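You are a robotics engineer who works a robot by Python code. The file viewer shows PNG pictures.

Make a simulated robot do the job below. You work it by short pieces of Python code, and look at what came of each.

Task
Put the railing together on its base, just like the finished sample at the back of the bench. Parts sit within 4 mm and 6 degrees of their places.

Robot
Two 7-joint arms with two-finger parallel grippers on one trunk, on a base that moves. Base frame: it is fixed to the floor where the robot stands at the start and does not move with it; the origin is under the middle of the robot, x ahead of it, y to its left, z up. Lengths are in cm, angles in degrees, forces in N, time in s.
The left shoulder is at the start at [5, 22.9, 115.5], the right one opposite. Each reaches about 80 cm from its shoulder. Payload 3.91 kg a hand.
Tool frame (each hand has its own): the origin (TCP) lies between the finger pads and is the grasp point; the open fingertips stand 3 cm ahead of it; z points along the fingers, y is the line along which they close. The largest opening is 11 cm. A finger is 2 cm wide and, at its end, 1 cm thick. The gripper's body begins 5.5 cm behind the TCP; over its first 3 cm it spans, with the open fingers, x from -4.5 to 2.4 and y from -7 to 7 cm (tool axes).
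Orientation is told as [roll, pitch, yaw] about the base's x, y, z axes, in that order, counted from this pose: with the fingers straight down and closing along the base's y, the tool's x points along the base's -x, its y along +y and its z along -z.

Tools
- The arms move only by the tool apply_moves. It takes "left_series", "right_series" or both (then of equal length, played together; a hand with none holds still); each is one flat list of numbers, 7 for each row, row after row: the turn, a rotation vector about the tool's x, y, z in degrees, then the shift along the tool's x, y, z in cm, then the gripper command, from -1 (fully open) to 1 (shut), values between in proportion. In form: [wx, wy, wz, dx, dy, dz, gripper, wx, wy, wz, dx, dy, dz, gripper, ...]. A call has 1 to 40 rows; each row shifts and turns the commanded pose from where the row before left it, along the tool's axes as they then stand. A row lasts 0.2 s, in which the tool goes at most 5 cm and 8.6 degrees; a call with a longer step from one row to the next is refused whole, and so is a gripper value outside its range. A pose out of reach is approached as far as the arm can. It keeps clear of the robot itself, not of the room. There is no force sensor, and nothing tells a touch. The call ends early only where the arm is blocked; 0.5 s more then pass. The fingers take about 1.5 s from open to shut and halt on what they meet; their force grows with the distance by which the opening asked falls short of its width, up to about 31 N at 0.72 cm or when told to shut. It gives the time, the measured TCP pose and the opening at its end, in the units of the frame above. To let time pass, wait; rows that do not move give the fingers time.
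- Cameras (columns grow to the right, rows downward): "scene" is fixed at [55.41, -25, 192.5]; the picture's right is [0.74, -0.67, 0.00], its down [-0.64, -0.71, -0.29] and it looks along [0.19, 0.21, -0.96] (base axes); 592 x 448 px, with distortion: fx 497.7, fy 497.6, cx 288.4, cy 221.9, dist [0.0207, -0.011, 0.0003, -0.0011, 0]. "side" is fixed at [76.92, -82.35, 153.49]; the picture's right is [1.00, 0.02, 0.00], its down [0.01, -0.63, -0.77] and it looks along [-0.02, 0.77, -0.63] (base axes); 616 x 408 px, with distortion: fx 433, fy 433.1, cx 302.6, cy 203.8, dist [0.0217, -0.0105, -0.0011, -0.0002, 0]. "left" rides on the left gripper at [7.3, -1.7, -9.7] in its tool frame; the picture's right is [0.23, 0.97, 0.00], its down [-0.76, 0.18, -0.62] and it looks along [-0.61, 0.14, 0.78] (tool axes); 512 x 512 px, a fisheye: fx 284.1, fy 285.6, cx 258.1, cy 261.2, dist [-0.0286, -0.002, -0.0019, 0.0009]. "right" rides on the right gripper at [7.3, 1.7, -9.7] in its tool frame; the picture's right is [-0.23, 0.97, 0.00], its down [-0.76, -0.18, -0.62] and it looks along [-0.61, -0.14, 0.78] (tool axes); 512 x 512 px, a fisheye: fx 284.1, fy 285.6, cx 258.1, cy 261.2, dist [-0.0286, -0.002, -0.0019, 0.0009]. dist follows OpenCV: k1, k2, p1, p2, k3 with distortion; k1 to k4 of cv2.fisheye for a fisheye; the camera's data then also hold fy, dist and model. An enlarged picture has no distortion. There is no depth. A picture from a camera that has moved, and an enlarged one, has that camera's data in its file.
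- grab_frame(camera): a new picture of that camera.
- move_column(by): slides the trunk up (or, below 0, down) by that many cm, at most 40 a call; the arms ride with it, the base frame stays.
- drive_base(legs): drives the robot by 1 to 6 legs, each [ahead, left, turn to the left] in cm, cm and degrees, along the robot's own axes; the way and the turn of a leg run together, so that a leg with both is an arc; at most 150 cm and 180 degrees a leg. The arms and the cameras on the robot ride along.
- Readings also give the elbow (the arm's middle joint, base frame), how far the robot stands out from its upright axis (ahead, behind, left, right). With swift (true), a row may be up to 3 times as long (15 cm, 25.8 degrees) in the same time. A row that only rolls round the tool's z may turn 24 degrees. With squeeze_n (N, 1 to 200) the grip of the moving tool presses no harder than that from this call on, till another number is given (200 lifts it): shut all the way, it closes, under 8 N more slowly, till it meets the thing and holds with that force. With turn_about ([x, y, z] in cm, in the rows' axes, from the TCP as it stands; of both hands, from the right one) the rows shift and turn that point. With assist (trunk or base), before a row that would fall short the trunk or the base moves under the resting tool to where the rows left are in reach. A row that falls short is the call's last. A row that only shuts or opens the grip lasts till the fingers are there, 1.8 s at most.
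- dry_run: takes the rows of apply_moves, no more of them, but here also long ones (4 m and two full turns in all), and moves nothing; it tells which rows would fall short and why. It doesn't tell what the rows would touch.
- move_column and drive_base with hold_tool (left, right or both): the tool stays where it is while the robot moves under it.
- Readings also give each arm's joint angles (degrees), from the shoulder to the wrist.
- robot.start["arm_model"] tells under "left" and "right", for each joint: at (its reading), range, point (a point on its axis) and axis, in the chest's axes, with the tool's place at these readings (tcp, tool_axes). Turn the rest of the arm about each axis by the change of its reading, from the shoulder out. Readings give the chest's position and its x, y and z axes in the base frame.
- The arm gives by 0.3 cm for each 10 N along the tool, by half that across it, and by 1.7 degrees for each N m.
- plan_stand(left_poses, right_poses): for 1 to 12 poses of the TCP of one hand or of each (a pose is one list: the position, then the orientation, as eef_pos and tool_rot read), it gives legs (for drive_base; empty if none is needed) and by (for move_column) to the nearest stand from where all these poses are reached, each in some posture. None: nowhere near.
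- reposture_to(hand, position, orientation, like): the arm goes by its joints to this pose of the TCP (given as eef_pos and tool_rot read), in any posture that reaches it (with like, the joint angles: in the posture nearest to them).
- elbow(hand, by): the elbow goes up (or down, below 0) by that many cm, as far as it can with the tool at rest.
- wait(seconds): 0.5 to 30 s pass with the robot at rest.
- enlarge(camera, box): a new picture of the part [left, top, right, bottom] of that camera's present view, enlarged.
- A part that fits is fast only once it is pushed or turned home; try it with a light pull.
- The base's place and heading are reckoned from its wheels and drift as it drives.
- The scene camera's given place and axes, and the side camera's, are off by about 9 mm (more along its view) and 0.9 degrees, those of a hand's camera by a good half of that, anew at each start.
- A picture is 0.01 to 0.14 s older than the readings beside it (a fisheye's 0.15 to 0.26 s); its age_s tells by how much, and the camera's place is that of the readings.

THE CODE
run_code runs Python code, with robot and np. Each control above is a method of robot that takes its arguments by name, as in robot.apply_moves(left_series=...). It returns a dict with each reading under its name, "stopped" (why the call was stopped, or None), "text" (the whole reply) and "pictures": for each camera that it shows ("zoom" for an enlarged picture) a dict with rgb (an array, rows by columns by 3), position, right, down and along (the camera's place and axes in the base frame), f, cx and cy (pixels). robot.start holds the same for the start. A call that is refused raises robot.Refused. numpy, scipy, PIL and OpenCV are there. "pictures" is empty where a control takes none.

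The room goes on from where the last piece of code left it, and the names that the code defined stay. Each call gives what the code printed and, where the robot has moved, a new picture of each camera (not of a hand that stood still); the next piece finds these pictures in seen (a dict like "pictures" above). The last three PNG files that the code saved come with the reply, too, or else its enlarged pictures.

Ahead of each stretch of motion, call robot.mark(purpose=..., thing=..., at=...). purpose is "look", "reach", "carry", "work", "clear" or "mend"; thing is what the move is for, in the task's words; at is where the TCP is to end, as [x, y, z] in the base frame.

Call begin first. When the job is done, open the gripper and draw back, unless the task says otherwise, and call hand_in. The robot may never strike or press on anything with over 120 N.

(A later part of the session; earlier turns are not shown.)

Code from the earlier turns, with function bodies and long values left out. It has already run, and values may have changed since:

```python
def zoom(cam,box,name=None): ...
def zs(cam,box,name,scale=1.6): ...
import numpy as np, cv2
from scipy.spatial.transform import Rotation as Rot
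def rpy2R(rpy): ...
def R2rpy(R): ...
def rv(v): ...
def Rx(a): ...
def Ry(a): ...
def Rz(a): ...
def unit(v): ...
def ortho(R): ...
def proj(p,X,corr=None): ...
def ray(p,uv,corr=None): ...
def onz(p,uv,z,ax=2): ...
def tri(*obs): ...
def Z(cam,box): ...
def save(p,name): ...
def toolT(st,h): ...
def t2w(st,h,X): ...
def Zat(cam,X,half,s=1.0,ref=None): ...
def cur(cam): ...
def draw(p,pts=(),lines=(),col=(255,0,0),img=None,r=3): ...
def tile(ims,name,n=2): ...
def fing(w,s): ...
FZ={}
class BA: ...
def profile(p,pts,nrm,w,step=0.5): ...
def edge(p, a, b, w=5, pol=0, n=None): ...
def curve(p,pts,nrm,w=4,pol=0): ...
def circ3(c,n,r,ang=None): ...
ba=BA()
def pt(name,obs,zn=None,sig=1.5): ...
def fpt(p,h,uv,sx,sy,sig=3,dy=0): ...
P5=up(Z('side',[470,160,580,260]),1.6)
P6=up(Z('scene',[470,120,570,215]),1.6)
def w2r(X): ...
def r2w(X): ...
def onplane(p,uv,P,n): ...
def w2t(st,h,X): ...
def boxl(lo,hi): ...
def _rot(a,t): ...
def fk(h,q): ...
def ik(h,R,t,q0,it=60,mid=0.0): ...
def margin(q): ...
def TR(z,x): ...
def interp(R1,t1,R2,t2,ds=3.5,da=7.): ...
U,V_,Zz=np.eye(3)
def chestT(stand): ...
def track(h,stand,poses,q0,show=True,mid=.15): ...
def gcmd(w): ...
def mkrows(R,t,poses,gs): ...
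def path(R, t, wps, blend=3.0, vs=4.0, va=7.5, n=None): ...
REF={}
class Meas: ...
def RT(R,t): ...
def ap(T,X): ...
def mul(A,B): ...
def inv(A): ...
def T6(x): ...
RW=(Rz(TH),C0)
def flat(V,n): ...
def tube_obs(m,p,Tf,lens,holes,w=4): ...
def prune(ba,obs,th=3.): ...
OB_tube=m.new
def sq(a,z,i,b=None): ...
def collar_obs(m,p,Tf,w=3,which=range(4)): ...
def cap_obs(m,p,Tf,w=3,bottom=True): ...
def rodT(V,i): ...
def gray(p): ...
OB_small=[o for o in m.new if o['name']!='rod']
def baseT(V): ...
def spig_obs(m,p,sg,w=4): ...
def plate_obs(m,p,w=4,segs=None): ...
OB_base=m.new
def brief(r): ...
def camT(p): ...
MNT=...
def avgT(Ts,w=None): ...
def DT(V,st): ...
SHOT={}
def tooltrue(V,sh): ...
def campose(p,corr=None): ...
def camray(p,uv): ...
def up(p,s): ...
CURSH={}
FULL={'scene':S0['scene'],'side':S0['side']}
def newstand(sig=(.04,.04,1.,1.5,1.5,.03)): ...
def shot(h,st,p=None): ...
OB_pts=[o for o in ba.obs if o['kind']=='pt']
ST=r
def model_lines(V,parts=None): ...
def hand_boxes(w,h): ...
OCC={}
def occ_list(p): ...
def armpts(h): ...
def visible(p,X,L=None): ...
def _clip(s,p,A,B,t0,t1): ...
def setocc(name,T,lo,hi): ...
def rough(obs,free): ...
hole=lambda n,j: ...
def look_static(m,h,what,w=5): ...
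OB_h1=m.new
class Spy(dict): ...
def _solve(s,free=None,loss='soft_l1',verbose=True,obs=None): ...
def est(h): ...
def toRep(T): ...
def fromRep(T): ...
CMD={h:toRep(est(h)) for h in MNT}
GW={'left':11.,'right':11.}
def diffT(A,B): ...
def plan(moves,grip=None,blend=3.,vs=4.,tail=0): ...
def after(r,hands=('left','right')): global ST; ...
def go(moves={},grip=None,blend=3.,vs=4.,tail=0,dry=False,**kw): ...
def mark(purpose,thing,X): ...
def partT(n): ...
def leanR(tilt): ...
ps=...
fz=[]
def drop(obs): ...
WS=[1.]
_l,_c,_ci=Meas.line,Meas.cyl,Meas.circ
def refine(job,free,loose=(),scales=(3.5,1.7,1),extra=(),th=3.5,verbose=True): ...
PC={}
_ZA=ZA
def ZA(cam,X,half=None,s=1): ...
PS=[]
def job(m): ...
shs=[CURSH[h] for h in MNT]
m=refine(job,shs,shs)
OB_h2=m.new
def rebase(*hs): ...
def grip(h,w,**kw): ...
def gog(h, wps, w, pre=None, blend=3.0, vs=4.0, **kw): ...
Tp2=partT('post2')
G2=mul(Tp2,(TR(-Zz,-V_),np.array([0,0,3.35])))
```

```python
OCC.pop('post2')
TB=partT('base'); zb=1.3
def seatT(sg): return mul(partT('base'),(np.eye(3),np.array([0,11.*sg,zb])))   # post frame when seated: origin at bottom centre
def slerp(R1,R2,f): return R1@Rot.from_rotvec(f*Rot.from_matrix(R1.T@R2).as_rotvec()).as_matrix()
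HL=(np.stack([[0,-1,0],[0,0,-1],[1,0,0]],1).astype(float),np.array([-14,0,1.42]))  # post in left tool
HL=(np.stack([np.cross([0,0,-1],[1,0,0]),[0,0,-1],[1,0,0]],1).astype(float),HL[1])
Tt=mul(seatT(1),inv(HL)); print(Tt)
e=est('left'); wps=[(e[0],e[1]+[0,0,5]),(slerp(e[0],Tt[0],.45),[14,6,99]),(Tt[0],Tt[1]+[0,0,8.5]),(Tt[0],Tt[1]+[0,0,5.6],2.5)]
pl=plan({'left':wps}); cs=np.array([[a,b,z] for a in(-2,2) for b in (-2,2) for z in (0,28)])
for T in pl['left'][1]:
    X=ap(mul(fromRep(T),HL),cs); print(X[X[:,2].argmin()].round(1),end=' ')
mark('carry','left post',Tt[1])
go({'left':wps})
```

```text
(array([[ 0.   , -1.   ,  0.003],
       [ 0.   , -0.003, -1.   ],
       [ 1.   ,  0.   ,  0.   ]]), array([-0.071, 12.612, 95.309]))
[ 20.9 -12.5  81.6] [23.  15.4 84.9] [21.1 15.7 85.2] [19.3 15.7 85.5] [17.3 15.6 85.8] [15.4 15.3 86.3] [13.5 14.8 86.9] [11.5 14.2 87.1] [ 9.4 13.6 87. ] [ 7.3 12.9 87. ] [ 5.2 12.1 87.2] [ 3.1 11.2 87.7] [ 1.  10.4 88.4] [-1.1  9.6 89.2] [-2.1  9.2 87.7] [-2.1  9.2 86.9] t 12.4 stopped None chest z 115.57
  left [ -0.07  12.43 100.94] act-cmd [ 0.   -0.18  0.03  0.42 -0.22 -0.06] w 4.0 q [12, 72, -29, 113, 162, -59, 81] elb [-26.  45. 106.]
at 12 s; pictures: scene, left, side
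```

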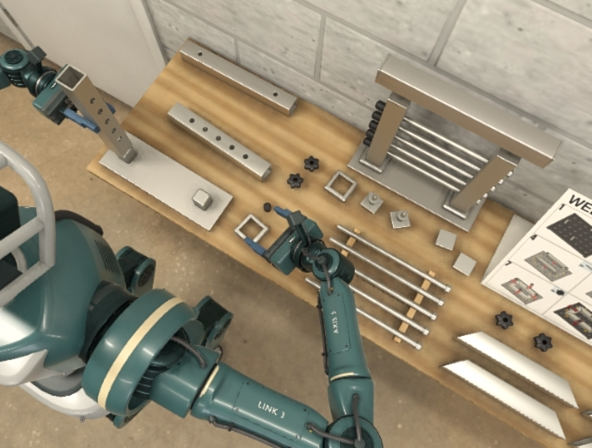

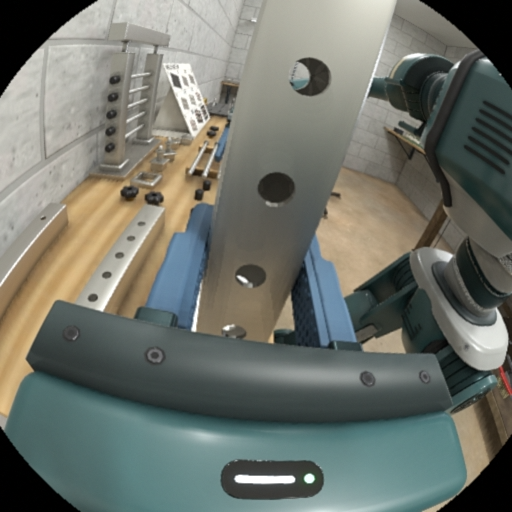

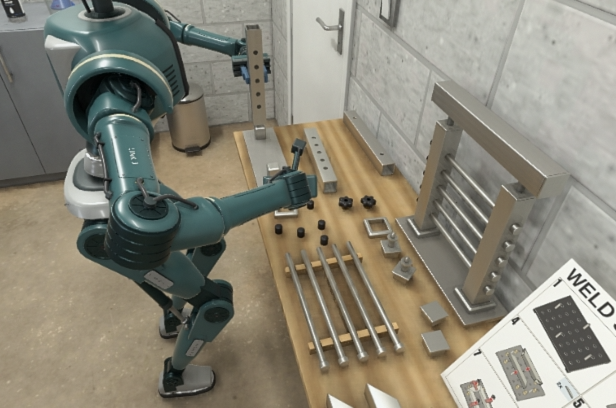

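```python
NOM={}
def newpose(name,T,sig=(1,1,1,.3,.3,.3)):
    # T in rail frame; returns param name
    k=name+'_%d'%len(NOM); NOM[k]=mul(RW,T); ba.add(k,np.zeros(6),np.array(sig,float)); return k
def PT(V,k): return mul(NOM[k],T6(V[k]))
def PR(k): return mul(inv(RW),PT(ba.v,k))
def stube(m,p,Tf,L=28,holes=(6,10,14,18,22),hr=.645,faces=(1,-1),w=3,ends=(0,1),sil=True,zr=(.03,.97),hpol=1):
    V=m.ba.v; T=Tf(V); cam=ap(inv(T),campose(p,V)[1]); hs=2.0; rc=.24
    fac=[Rz(90*i)[:,0]@cam>hs for i in range(4)]
    for s in faces:
        if s*cam[1]>hs+1:
            for z in holes:
                if abs(cam[1]-s*hs)/np.linalg.norm(cam-[0,s*hs,z])>.3:
                    m.circ(p,lambda V,z=z,s=s:(ap(Tf(V),[0,s*hs,z]),Tf(V)[0][:,1],hr),'hole%d'%z,w=w,pol=hpol,px=1.2,n=12)
    for i in range(4):
        if sil and fac[i]!=fac[(i+1)%4]:
            c=Rz(90*i)@[hs-rc,hs-rc,0]
            m.cyl(p,lambda V,c=c:(ap(Tf(V),c),ap(Tf(V),c+[0,0,L]),rc),'sil%d'%i,w=w,out=T[0]@(Rz(90*i)@([0,1,0] if fac[i] else [1,0,0])*.3+c*.3-0*cam),t0=zr[0],t1=zr[1],px=.9)
        for e in ends:
            endfac=(cam[2]>L) if e else (cam[2]<0)
            if fac[i] or endfac: m.line(p,lambda V,i=i,e=e:ap(Tf(V),sq(hs,L*e,i,1.6)),'end%d%d'%(e,i),w=w,t0=0,t1=1,px=.9)
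k=newpose('postL',mul(est('left'),HL)); shot('right',ST)
def job(m):
    PS[:]=[]
    for c in ['scene','side']:
        for z in (4,23): p=ZA(c,ap(NOM[k],[0,0,z])); stube(m,p,lambda V:PT(V,k)); PS.append(p)
    p=ZA('right',ap(NOM[k],[0,0,0])); stube(m,p,lambda V:PT(V,k)); spig_obs(m,p,1,3); plate_obs(m,p,3); PS.append(p)
    p=look_static(m,'right',['spR','post1:-10'],3)
    p=ZA('left',ap(NOM[k],[0,2,18]),110); stube(m,p,lambda V:PT(V,k)); PS.append(p)
    look_static(m,'left',['post1:0'],3)
shs=[CURSH[h] for h in MNT]
m=refine(job,[k]+shs,shs,scales=(2.5,1.5,1)); ba.show(k,*shs); tile([m.img(p) for p in PS],'a.png',3)
print('post - seat',diffT(seatT(1),PR(k))); print('in hand',diffT(HL,mul(inv(est('left')),PR(k))))
```

```text
cost 129.9 n 404 it 2
postL_0 [-0.139 -0.031 -0.019 -0.117  0.021 -0.056] +- [0.05  0.032 0.178 0.011 0.018 0.014]
s7l [ 0.302 -0.128  0.301  0.062  0.125 -0.044] +- [0.055 0.045 0.051 0.017 0.012 0.022]
s8r [-0.051 -0.014  0.016 -0.035 -0.057 -0.044] +- [0.055 0.058 0.051 0.028 0.026 0.033]
post - seat [-0.061 -0.056  5.56   0.28  -0.247 -0.077]
in hand [-0.115  0.074  0.055 -0.32   0.267 -0.271]
at 12 s; pictures: a.png
```

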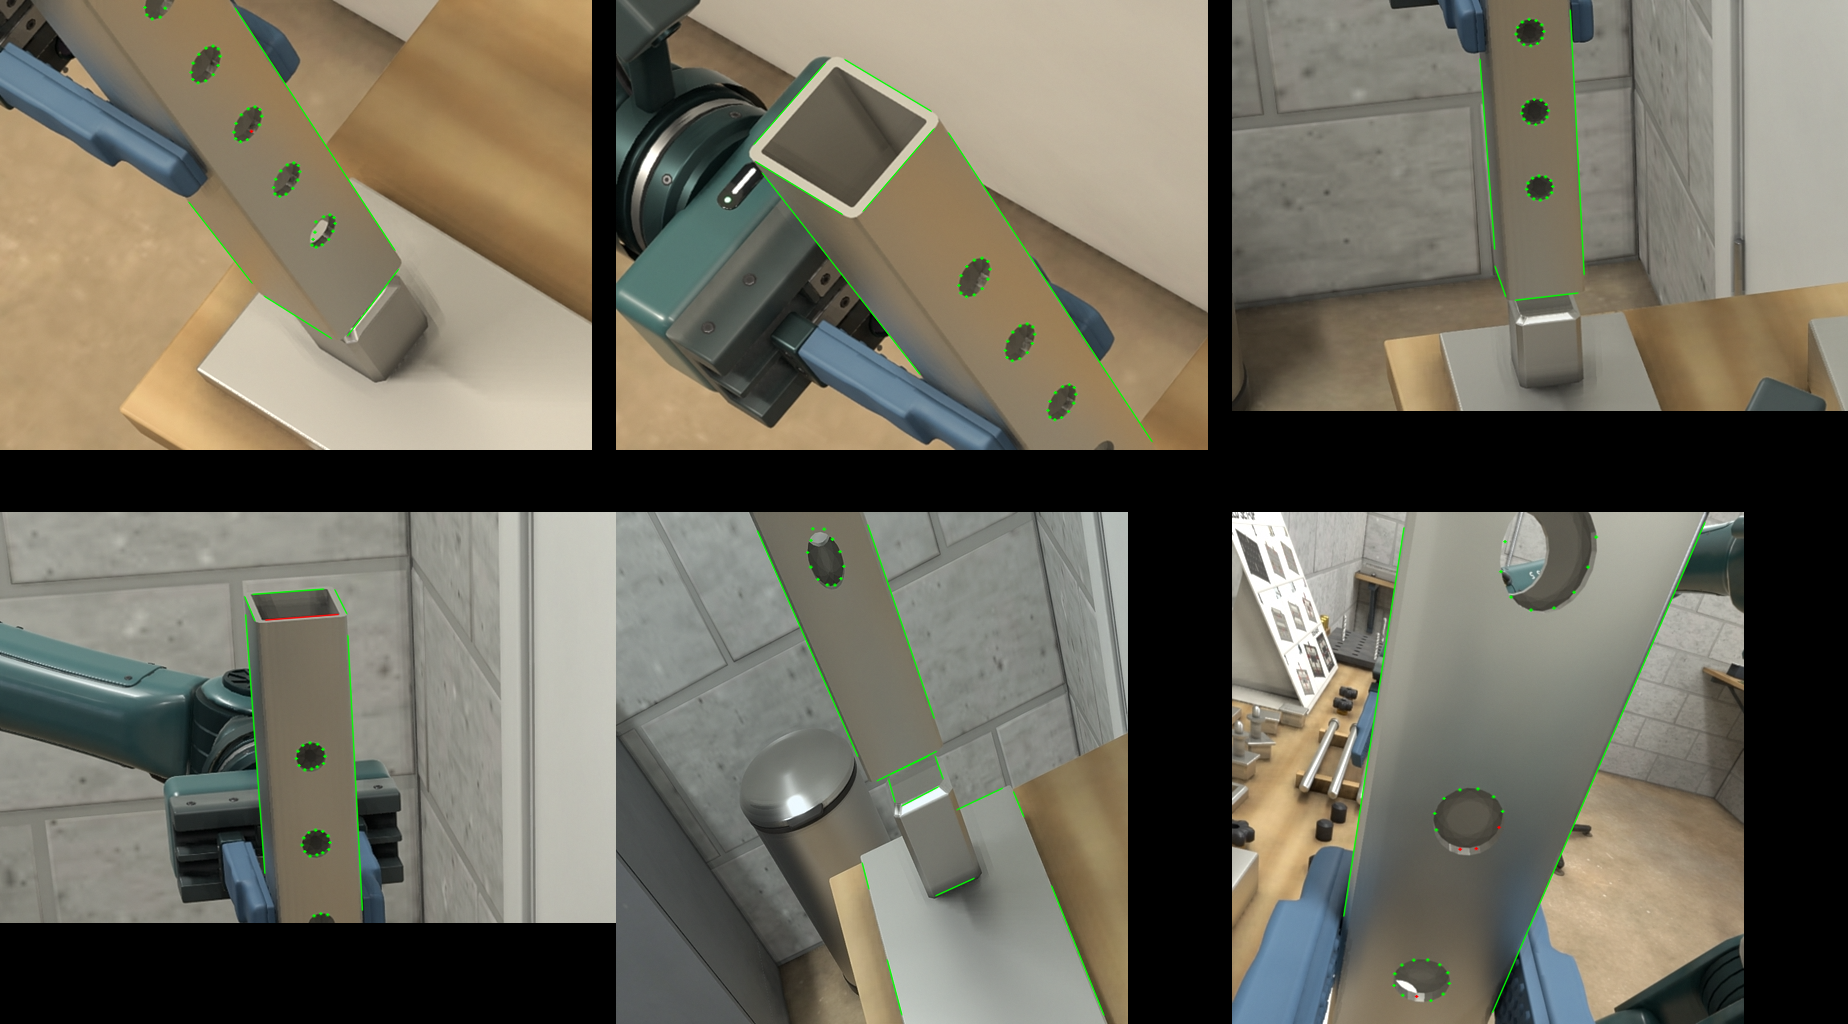

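```python
OB_h3=m.new
def rel(h,Tn,Tg): return mul(mul(Tg,inv(Tn)),fromRep(CMD[h]))
def sh(T,d): return (T[0],T[1]+np.asarray(d,float))
Tg=rel('left',PR(k),seatT(1)); mark('work','left post',Tg[1])
go({'left':[sh(Tg,[0,0,4.6])+(.6,),sh(Tg,[0,0,-.35])+(.9,)]},blend=.5,tail=1)
```

```text
t 14.6 stopped None chest z 115.56
  left [ 0.03 12.53 95.41] act-cmd [-0.02 -0.21  0.42 -0.   -0.34  0.4 ] w 4.0 q [1, 59, -18, 107, 148, -66, 84] elb [-28.  42.  99.]
at 15 s; pictures: scene, left, side
```

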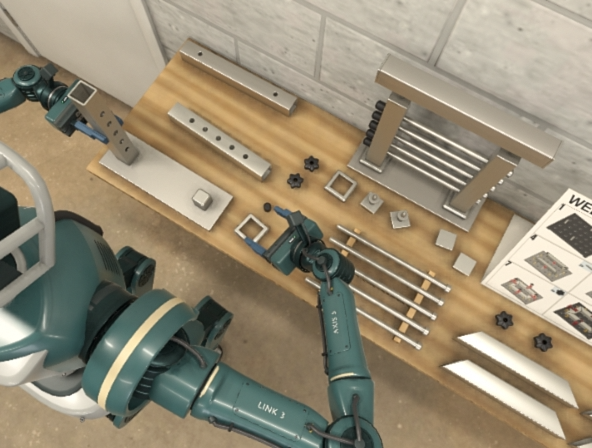

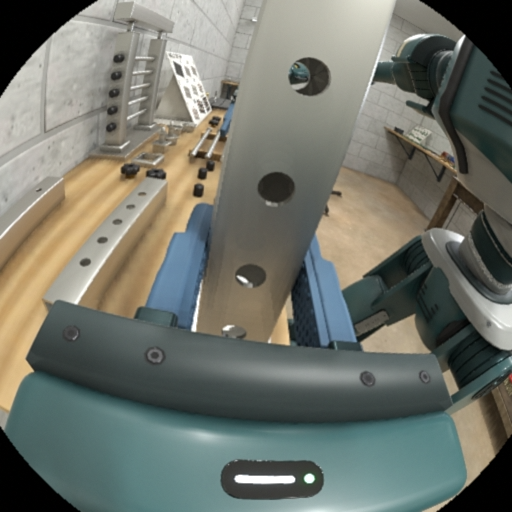

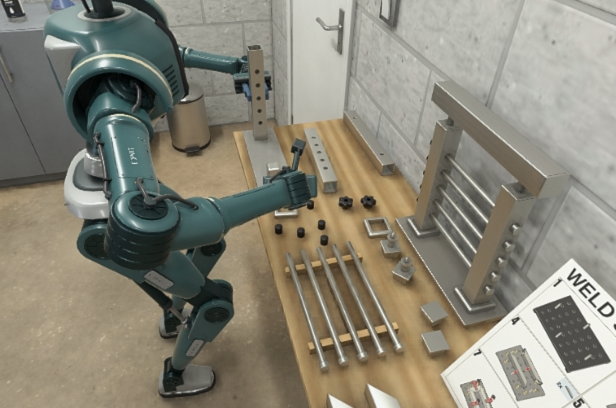

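```python
def meas_post(name,T,sg,cams=('scene','side'),hand=None,zs=(4,23),sig=(1,1,1,.3,.3,.3),**kw):
    k=newpose(name,T,sig)
    def job(m):
        PS[:]=[]
        for c in cams:
            for z in zs: p=ZA(c,ap(NOM[k],[0,0,z])); stube(m,p,lambda V:PT(V,k),**kw); PS.append(p)
    m=refine(job,[k],scales=(2,1)); print(name,'- seat',diffT(seatT(sg),PR(k))); return k,m
k,m=meas_post('postL',seatT(1),1); tile([m.img(p) for p in PS]+[ZA('right',r2w([0,11,83]))['rgb']],'a.png',3)
go({'left':[sh(Tg,[0,0,.35])+(.4,)]},tail=1)
k,m=meas_post('postL',seatT(1),1)
```

```text
cost 37.7 n 205 it 1
dropped ['end03']
postL - seat [ 0.027  0.012  0.109 -0.173 -0.129  0.327]
t 15.6 stopped None chest z 115.5
  left [ 0.03 12.48 95.57] act-cmd [-0.02 -0.26 -0.13  0.27 -0.54  0.37] w 4.0 q [0, 57, -15, 108, 145, -67, 87] elb [-28.  42.  98.]
cost 40.9 n 208 it 0
postL - seat [ 0.033  0.032  0.243  0.109 -0.187  0.394]
at 16 s; pictures: scene, left, side, a.png
```

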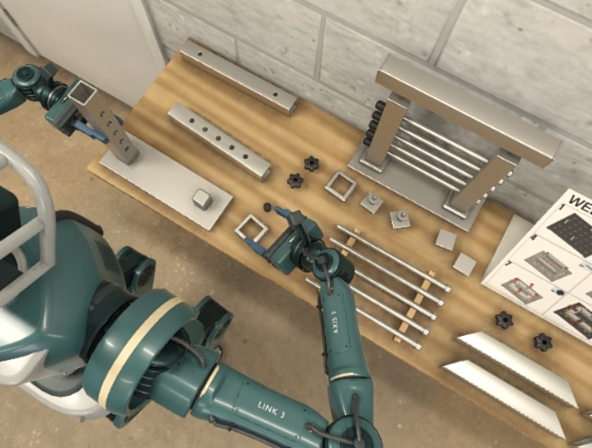

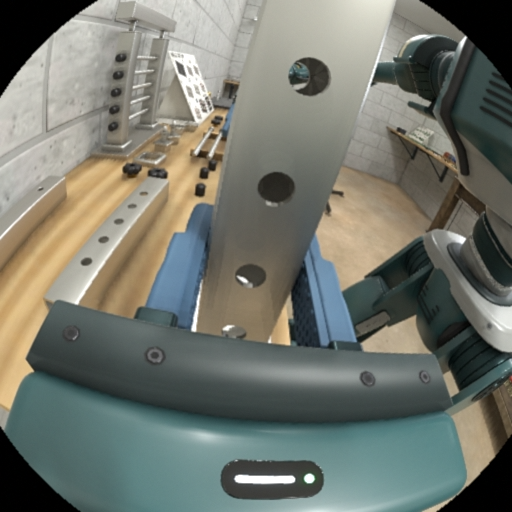

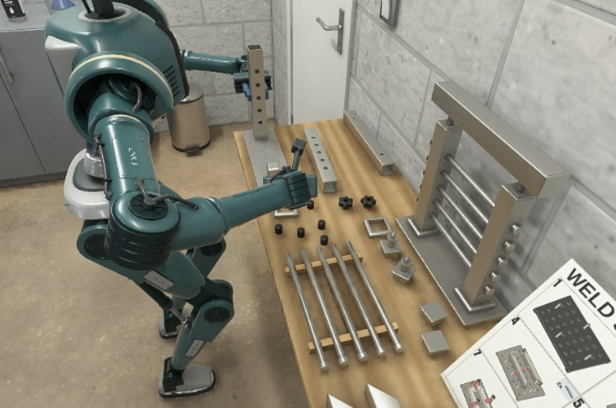

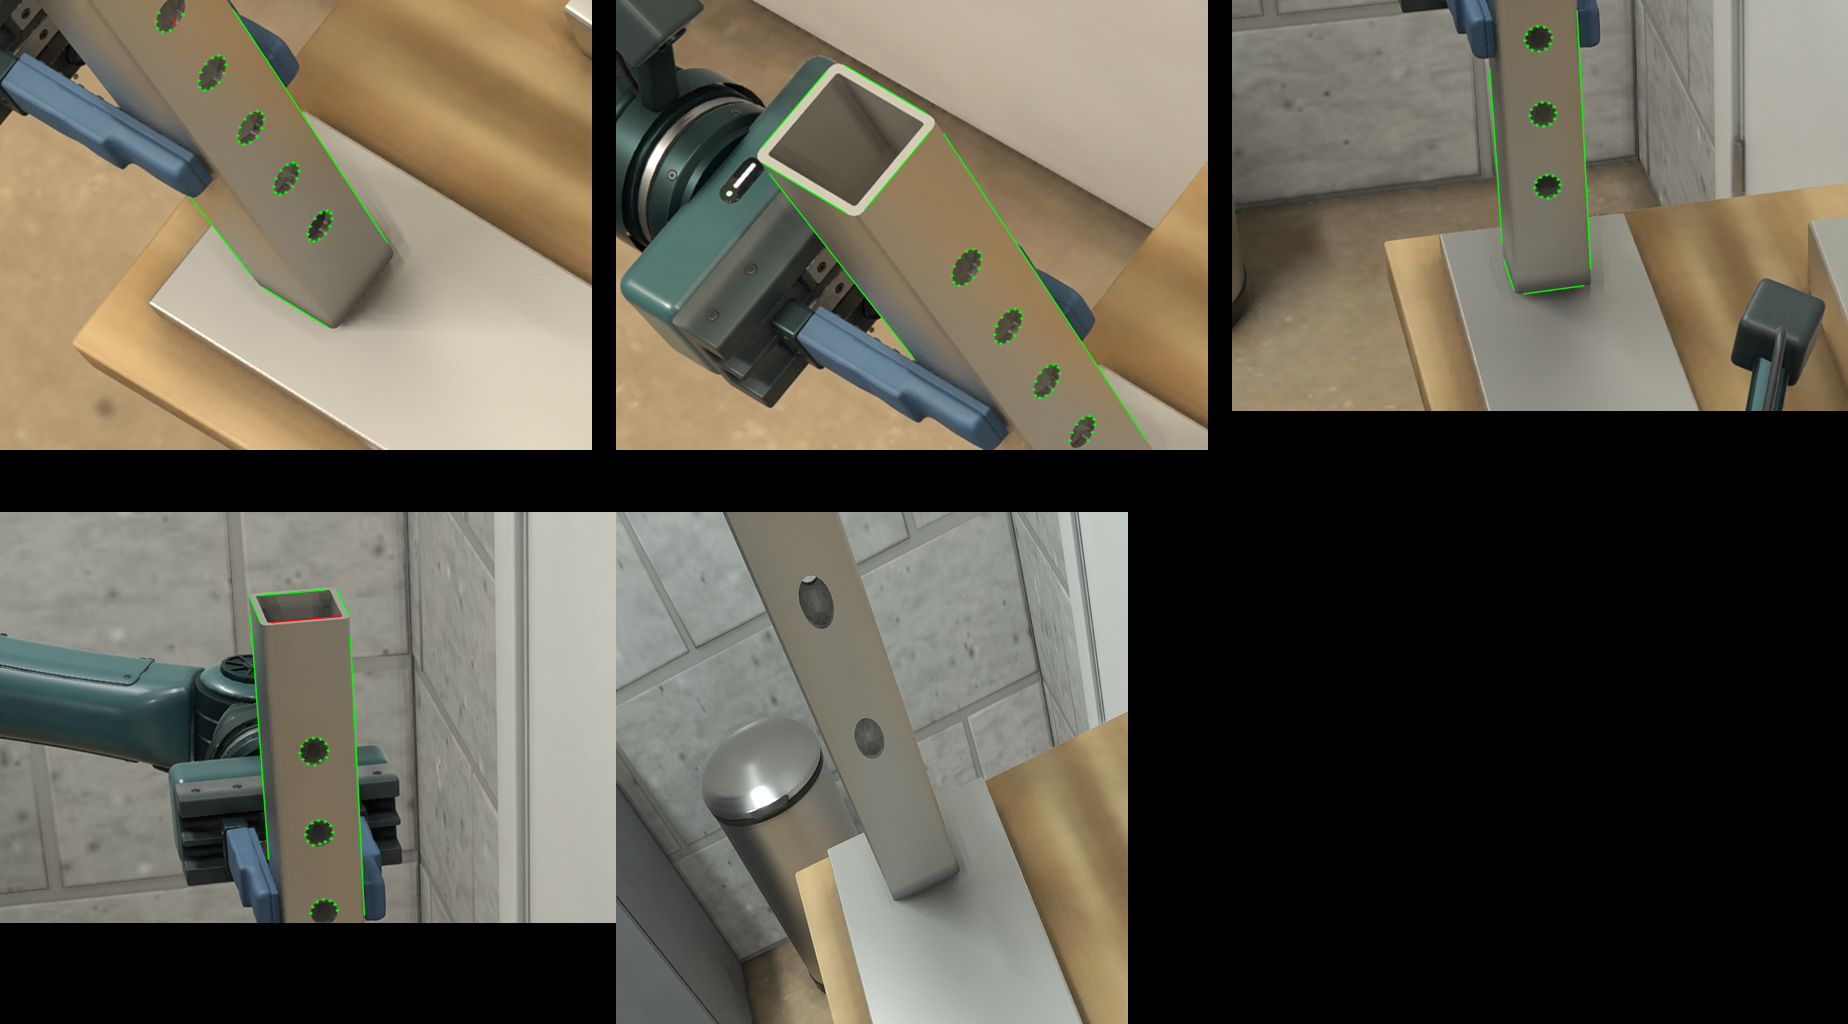

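```python
def show(p,lines=(),pts=(),sc=1): return draw(up(p,sc) if sc!=1 else p,pts,lines)
X,e=tri((P6,(449,349)),(P5,(437,266))); print('sample saddle corner',w2r(X),e)
X,e=tri((P6,(301,271)),(P5,(343,171))); print('sample saddle corner',w2r(X),e)
X,e=tri((P6,(725,290)),(P5,(629,109))); print('rail top corner',w2r(X),e)
X,e=tri((P6,(637,362)),(P5,(567,247))); print('rail bottom corner',w2r(X),e)
for n in ['zb','zs','zpin','zpl','zcol','zc']: print(n,ba.v[n])
sp=up(REF['scene','sad'],1.5); ss=up(REF['side','sad'],1.5)
for a,b in [((203,287),(1228-924,172)),((325,378),(1269-924,282)),((413,266),(1418-924,269)),((474,367),(1334-924,454)),((505,512),(1481-924,528)),((654,492),(1553-924,427))]:
    X,e=tri((sp,a),(ss,b)); print('saddle plate',w2r(X),e)
ps=[ZA('left',r2w([31,-29,z]),43,1.5) for z in (85,105)]
tile([p['rgb'] for p in ps],'a.png')
```

```text
sample saddle corner [ 29.984 -63.244 109.733] [0.01, 0.01]
sample saddle corner [ 29.899 -59.425 109.768] [0.01, 0.01]
rail top corner [ 30.036 -66.355 116.691] [0.01, 0.01]
rail bottom corner [ 30.032 -66.382 112.817] [0.01, 0.01]
zb [81.287]
zs [85.389]
zpin [86.588]
zpl [82.493]
zcol [81.448]
zc [82.1]
saddle plate [ 19.176 -41.944  82.558] [0.02, 0.02]
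saddle plate [ 18.729 -45.785  82.561] [0.03, 0.03]
saddle plate [ 22.552 -46.197  82.54 ] [0.0, 0.0]
saddle plate [ 20.93  -48.755  79.511] [1.2, 1.2]
saddle plate [ 20.843 -51.763  79.044] [1.42, 1.42]
saddle plate [ 20.524 -54.318  85.697] [1.15, 1.15]
at 16 s; pictures: a.png
```

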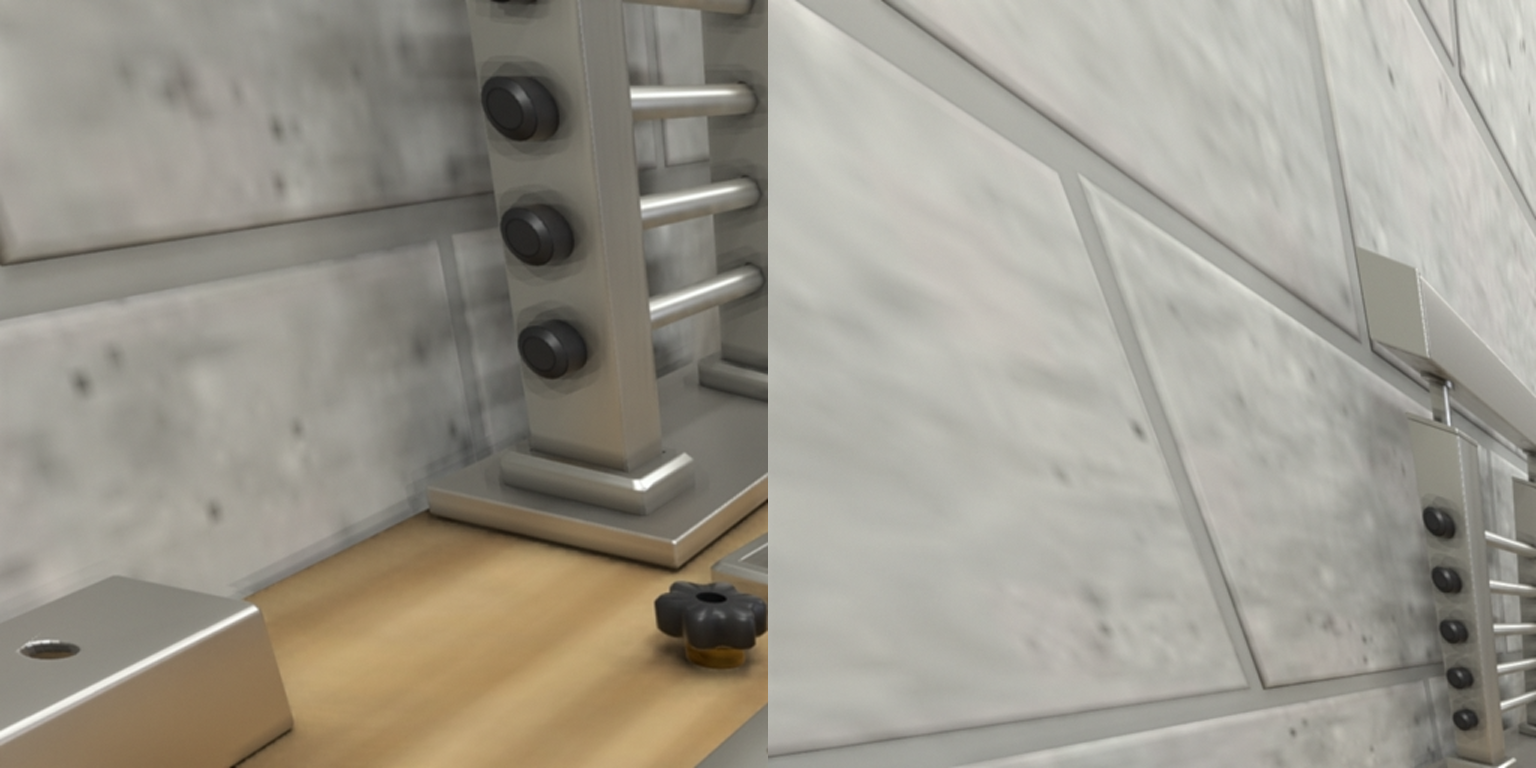

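```python
zb=1.4; Tg=sh(Tg,[0,0,.1])
go({'left':[sh(Tg,[0,0,-.8])+(.6,)]},tail=1)
k,m=meas_post('postL',seatT(1),1)
go({'left':[sh(Tg,[0,0,.35])+(.6,)]},tail=1)
k,m=meas_post('postL',seatT(1),1)
```

```text
t 16.7 stopped None chest z 115.55
  left [ 0.01 12.48 95.4 ] act-cmd [-0.04 -0.25  0.76 -0.06 -0.34  0.4 ] w 4.0 q [0, 56, -15, 107, 145, -67, 87] elb [-28.  41.  98.]
cost 29.2 n 203 it 1
dropped ['end03', 'end13']
postL - seat [ 0.038  0.022  0.002 -0.15  -0.134  0.401]
t 17.8 stopped None chest z 115.33
  left [ 0.02 12.45 95.69] act-cmd [-0.03 -0.29 -0.1   0.24 -0.42  0.47] w 4.0 q [0, 57, -14, 108, 145, -66, 87] elb [-28.  42.  98.]
cost 28.0 n 206 it 1
dropped ['end13']
postL - seat [ 0.036  0.03   0.288  0.118 -0.22   0.405]
at 18 s; pictures: scene, left, side, 186_zoom.png, 187_zoom.png, 188_zoom.png
```

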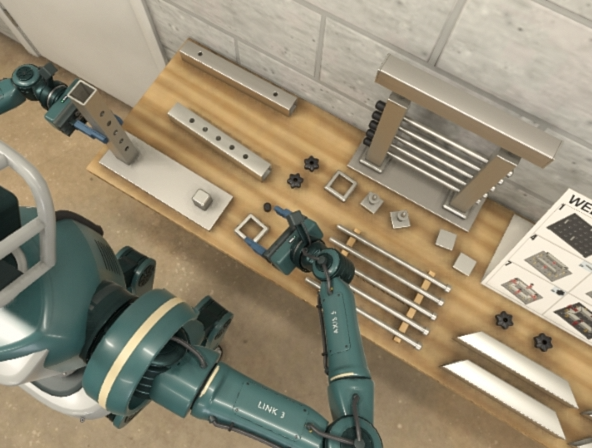

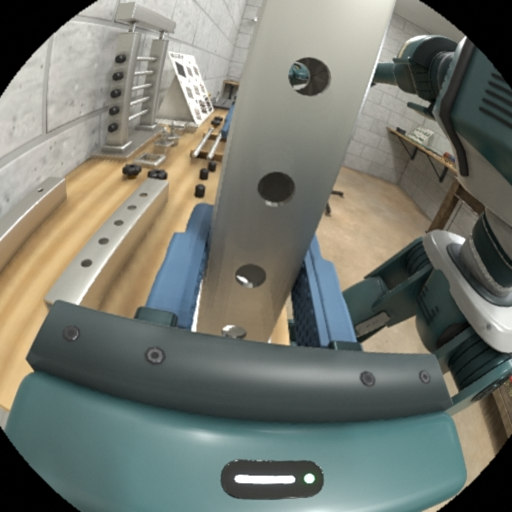

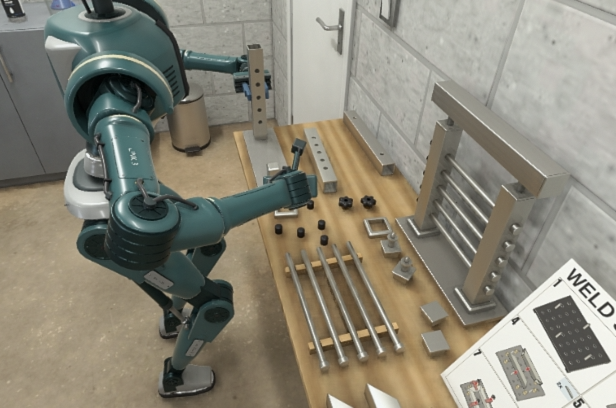

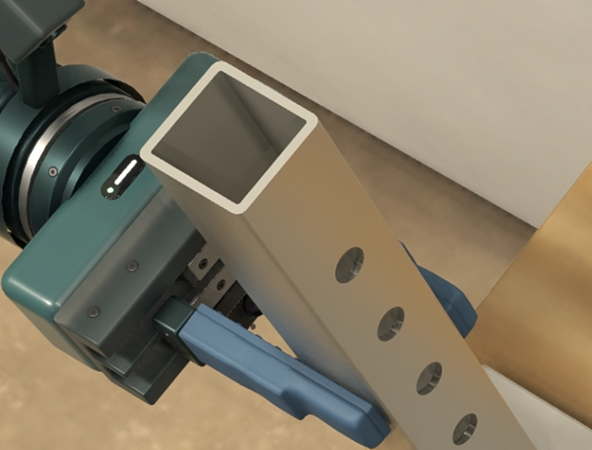

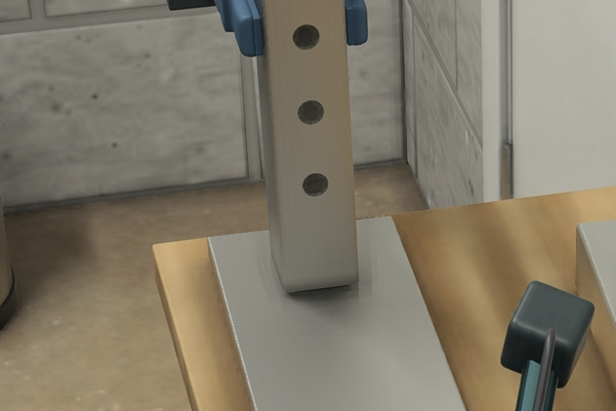

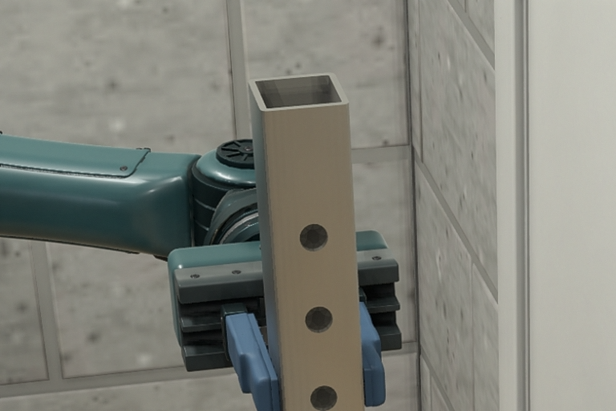

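```python
Tn=PR(k); Tg=rel('left',Tn,seatT(1)); mark('clear','left post',Tg[1]+[0,12,6])
gog('left',[sh(Tg,[0,0,-.2])+(.6,)],6.5)
rebase('left','right')
TcA=partT('colA'); GcA=mul(TcA,(leanR(55),np.array([0,-1.6,2.65-.0]))); print(GcA[1])
e=est('left'); mark('reach','collar',GcA[1])
go({'left':[sh(e,[0,7,0]),sh(e,[0,12,7])],'right':[sh(GcA,[0,-.8,3]),GcA+(1.5,)]},{'right':7.4},blend=2)
k,m=meas_post('postL',seatT(1),1); kPL=k
```

```text
t 19.5 stopped None chest z 115.4
  left [-0.01 12.6  95.27] act-cmd [-0.09 -0.13 -0.03  0.07 -0.07  0.29] w 6.47 q [0, 56, -15, 107, 145, -68, 87] elb [-28.  42.  98.]
[  0.349 -25.352  82.659]
t 21.4 stopped None chest z 115.57
  left [ -0.03  24.42 102.36] act-cmd [-0.02 -0.19  0.08  0.1  -0.09  0.06] w 6.47 q [-5, 57, 12, 98, 148, -89, 99] elb [-30.  42.  99.]
  right [  0.46 -25.31  82.65] act-cmd [ 0.11  0.04 -0.01  0.24 -0.23 -0.19] w 7.42 q [43, 71, -79, 112, -54, 32, -82] elb [-22. -59. 107.]
cost 35.8 n 205 it 1
dropped ['end03']
postL - seat [ 0.016  0.015  0.017 -0.163 -0.034 -0.124]
at 21 s; pictures: scene, right, left, side, 198_zoom.png, 199_zoom.png, 200_zoom.png
```

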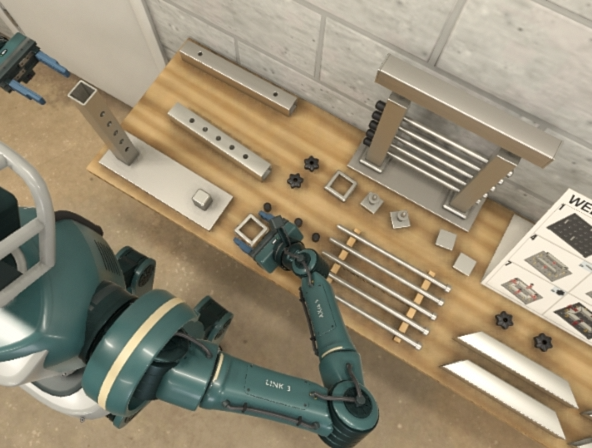

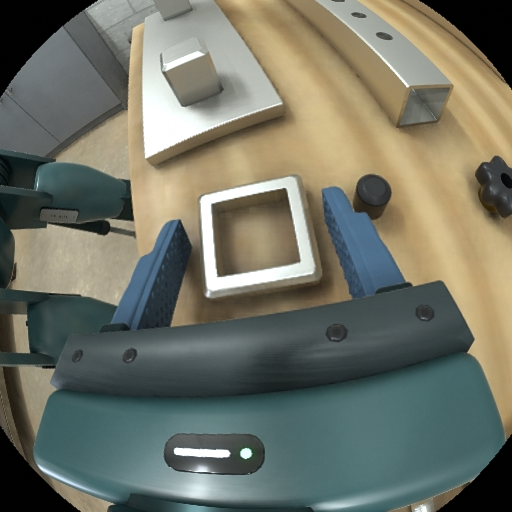

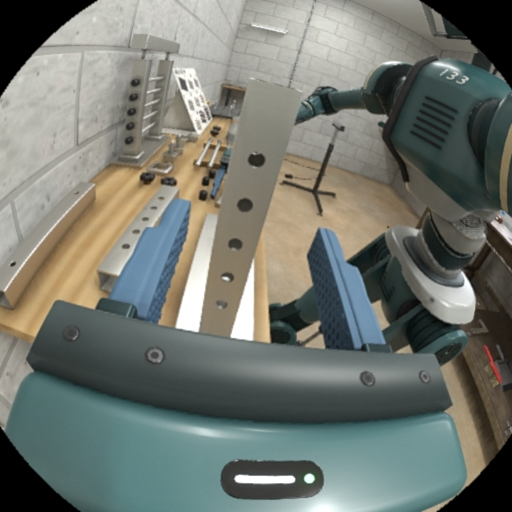

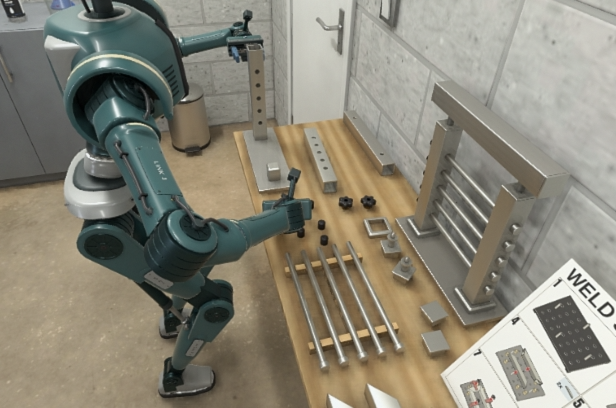

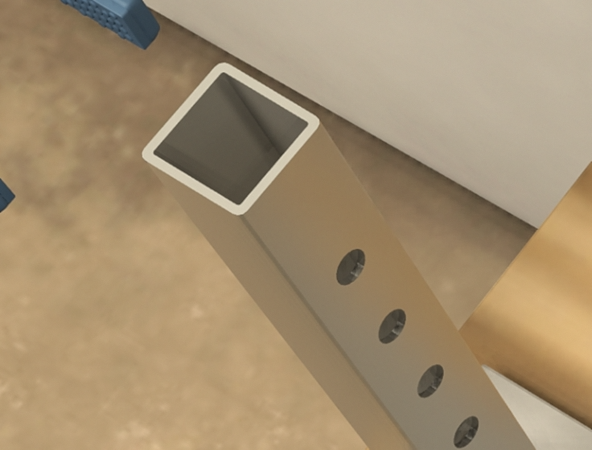

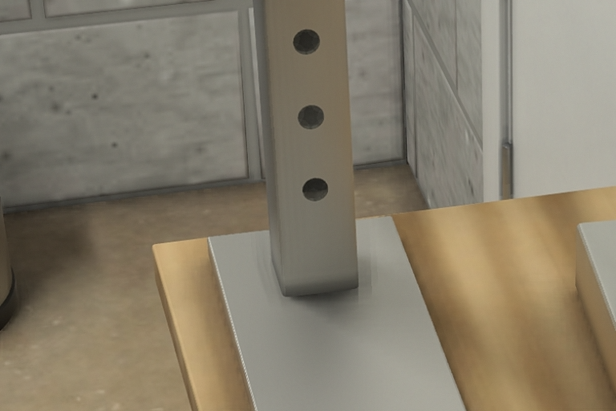

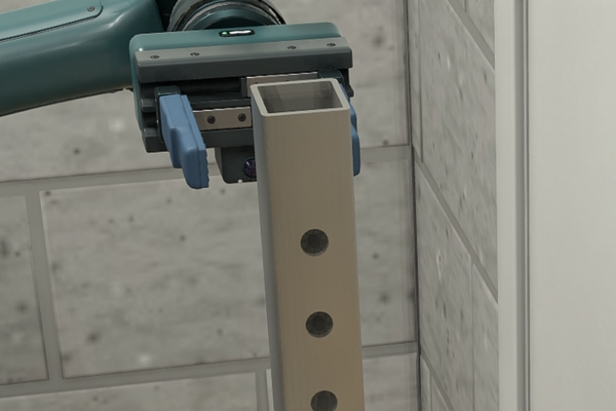

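```python
drop(m.new)
ba.pr['bd']=(np.array([5,16,1.4,11.]),np.array([.1,.1,.02,.01])); ba.pr['tube']=(np.array([2,.25,.24]),np.array([.01,.03,.03])); ba.pr['zt']=(np.array([80.]),np.array([.05]))
ba.add('PL',[0,0,0],np.array([.1,.1,1])); ba.add('PR',[0,0,0],np.array([.1,.1,1]))
def postT(V,n):
    x=V[n]; return mul(baseT(V),(Rz(x[2]),np.array([x[0],x[1]+(11 if n=='PL' else -11),V['bd'][2]])))
setocc('PL',postT(ba.v,'PL'),(-1.85,-1.85,0),(1.85,1.85,27.9))
def look_post(m,cam,n,zs,half=None,**kw):
    ps=[]
    for z in zs: p=ZA(cam,ap(postT(ba.v,n),[0,0,z]),half); stube(m,p,lambda V:postT(V,n),**kw); ps.append(p)
    return ps
def job(m):
    PS[:]=look_post(m,'left','PL',[23,12],60)+look_post(m,'right','PL',[2],60)+look_static(m,'right',['spR','post1:-10','C4'],3)
    p=ZA('right',ap(flat(ba.v,'colA'),[0,0,1]),80); collar_obs(m,p,lambda V:flat(V,'colA')); PS.append(p)
    PS.extend(look_static(m,'left',['post1:0','colB'],3))
    for c in ['scene','side']: look_post(m,c,'PL',[4,23])
shs=[CURSH[h] for h in MNT]
m=refine(job,['PL']+shs,shs); ba.show('PL',*shs); tile([m.img(p) for p in PS],'a.png',3); OB_h4=m.new
KEEP=OB_pts+OB_tube+OB_small+OB_base+OB_h1+OB_h2+OB_h3+OB_h4
ba.obs=list(KEEP); ba.solve(); ba.show('scene','side','left','right','D1','zt','tube','bd','spig','col','cap','base','colA','PL','fg',*list(SHOT)[-8:])
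```

```text
cost 158.4 n 440 it 2
dropped ['colin0', 'end03']
PL [ 0.027  0.11  -0.164] +- [0.006 0.006 0.178]
s14l [ 0.189  0.005  0.168 -0.043  0.116 -0.096] +- [0.032 0.025 0.034 0.01  0.016 0.016]
s15r [ 0.032 -0.047  0.037  0.077 -0.042 -0.033] +- [0.049 0.049 0.057 0.011 0.008 0.014]
cost 938.5 n 2567 it 7
scene [0.158 0.563 0.278 0.483 0.624 0.943] +- [0.032 0.038 0.07  0.087 0.081 0.066]
side [-0.618  0.498 -0.397 -0.315 -0.443  1.175] +- [0.026 0.061 0.048 0.133 0.064 0.078]
left [ 0.091  0.32  -0.186  0.218 -0.353  0.059] +- [0.048 0.039 0.047 0.023 0.027 0.032]
right [-0.179  0.2   -0.042  0.227  0.154 -0.071] +- [0.044 0.042 0.043 0.021 0.025 0.038]
D1 [-0.018 -0.046  0.205  0.752  0.537 -0.022] +- [0.031 0.028 0.072 0.058 0.057 0.025]
zt [79.975] +- [0.029]
tube [1.993 0.286 0.258] +- [0.005 0.009 0.017]
bd [ 5.03  15.975  1.389 11.003] +- [0.006 0.021 0.013 0.008]
spig [1.357 3.977 1.618 3.8  ] +- [0.006 0.017 0.013 0.3  ]
col [2.074 1.39  2.95 ] +- [0.003 0.016 0.3  ]
cap [0.931 2.03  1.803 0.55 ] +- [0.004 0.3   0.022 0.3  ]
base [-0.076  0.128  0.121] +- [0.052 0.057 0.076]
colA [  0.525 -23.82   -9.116] +- [0.051 0.055 0.129]
PL [ 0.034  0.04  -0.072] +- [0.012 0.018 0.174]
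fg [0.972 5.522 2.844] +- [0.013 0.019 0.036]
s8r [-0.018 -0.019  0.021 -0.045 -0.027 -0.022] +- [0.039 0.04  0.039 0.027 0.026 0.031]
s9l [0. 0. 0. 0. 0. 0.] +- None
s10l [0. 0. 0. 0. 0. 0.] +- None
s11l [0. 0. 0. 0. 0. 0.] +- None
s12l [0. 0. 0. 0. 0. 0.] +- None
s13l [0. 0. 0. 0. 0. 0.] +- None
s14l [-0.007 -0.023 -0.026 -0.012  0.02  -0.037] +- [0.039 0.037 0.038 0.027 0.026 0.031]
s15r [ 0.008  0.008  0.001  0.062 -0.034 -0.022] +- [0.038 0.04  0.04  0.024 0.023 0.026]
at 21 s; pictures: a.png
```

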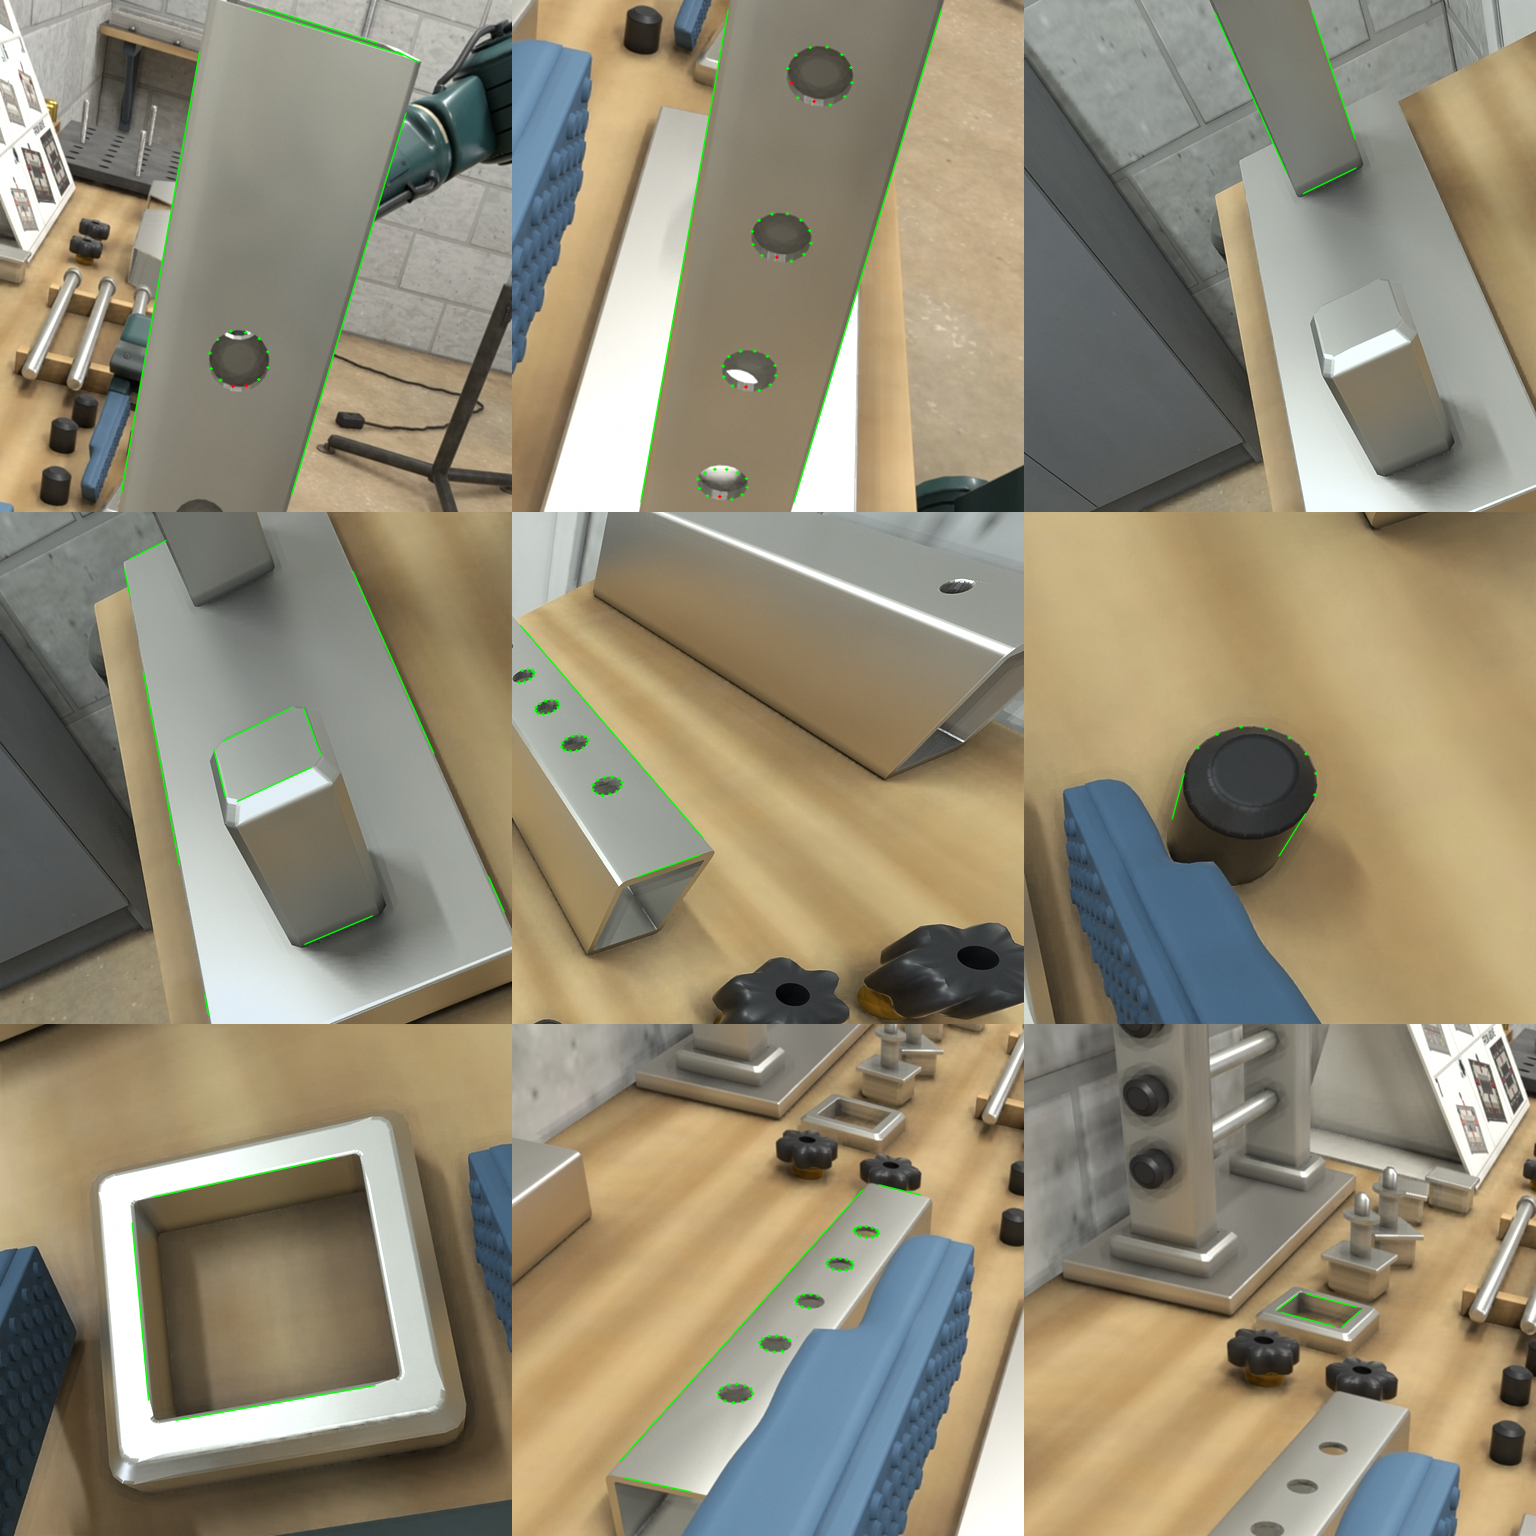

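```python
zb=ba.v['bd'][2]
grip('right',0)
HC=mul(inv(est('right')),partT('colA')); print('collar in hand',HC)
def PTr(n): return mul(inv(RW),postT(ba.v,n))
Tt=mul(sh(PTr('PL'),[0,0,28.8]),inv(HC)); e=est('right'); rebase('right')
mark('carry','collar',Tt[1]-[0,0,28.8])
go({'right':[sh(e,[0,0,4]),(Tt[0],[0,-12,105]),sh(Tt,[0,-6,1.2]),Tt+(2.,)]})
```

```text
t 22.4 stopped None chest z 115.57
  right [  0.36 -25.34  82.69] act-cmd [ 0.09  0.08  0.05  0.2  -0.19  0.19] w 5.94 q [43, 71, -79, 112, -54, 32, -82] elb [-22. -59. 107.]
collar in hand (array([[-0.005,  0.57 ,  0.821],
       [ 1.   ,  0.005,  0.003],
       [-0.002,  0.821, -0.57 ]]), array([-1.36 , -0.076,  2.803]))
t 26.6 stopped None chest z 115.74
  right [ -0.06   9.53 112.78] act-cmd [-0.07 -0.11 -0.1   0.16  0.14 -0.05] w 5.94 q [94, 14, -80, 107, -87, 44, 5] elb [  0. -36. 118.]
at 27 s; pictures: scene, right, left, side
```

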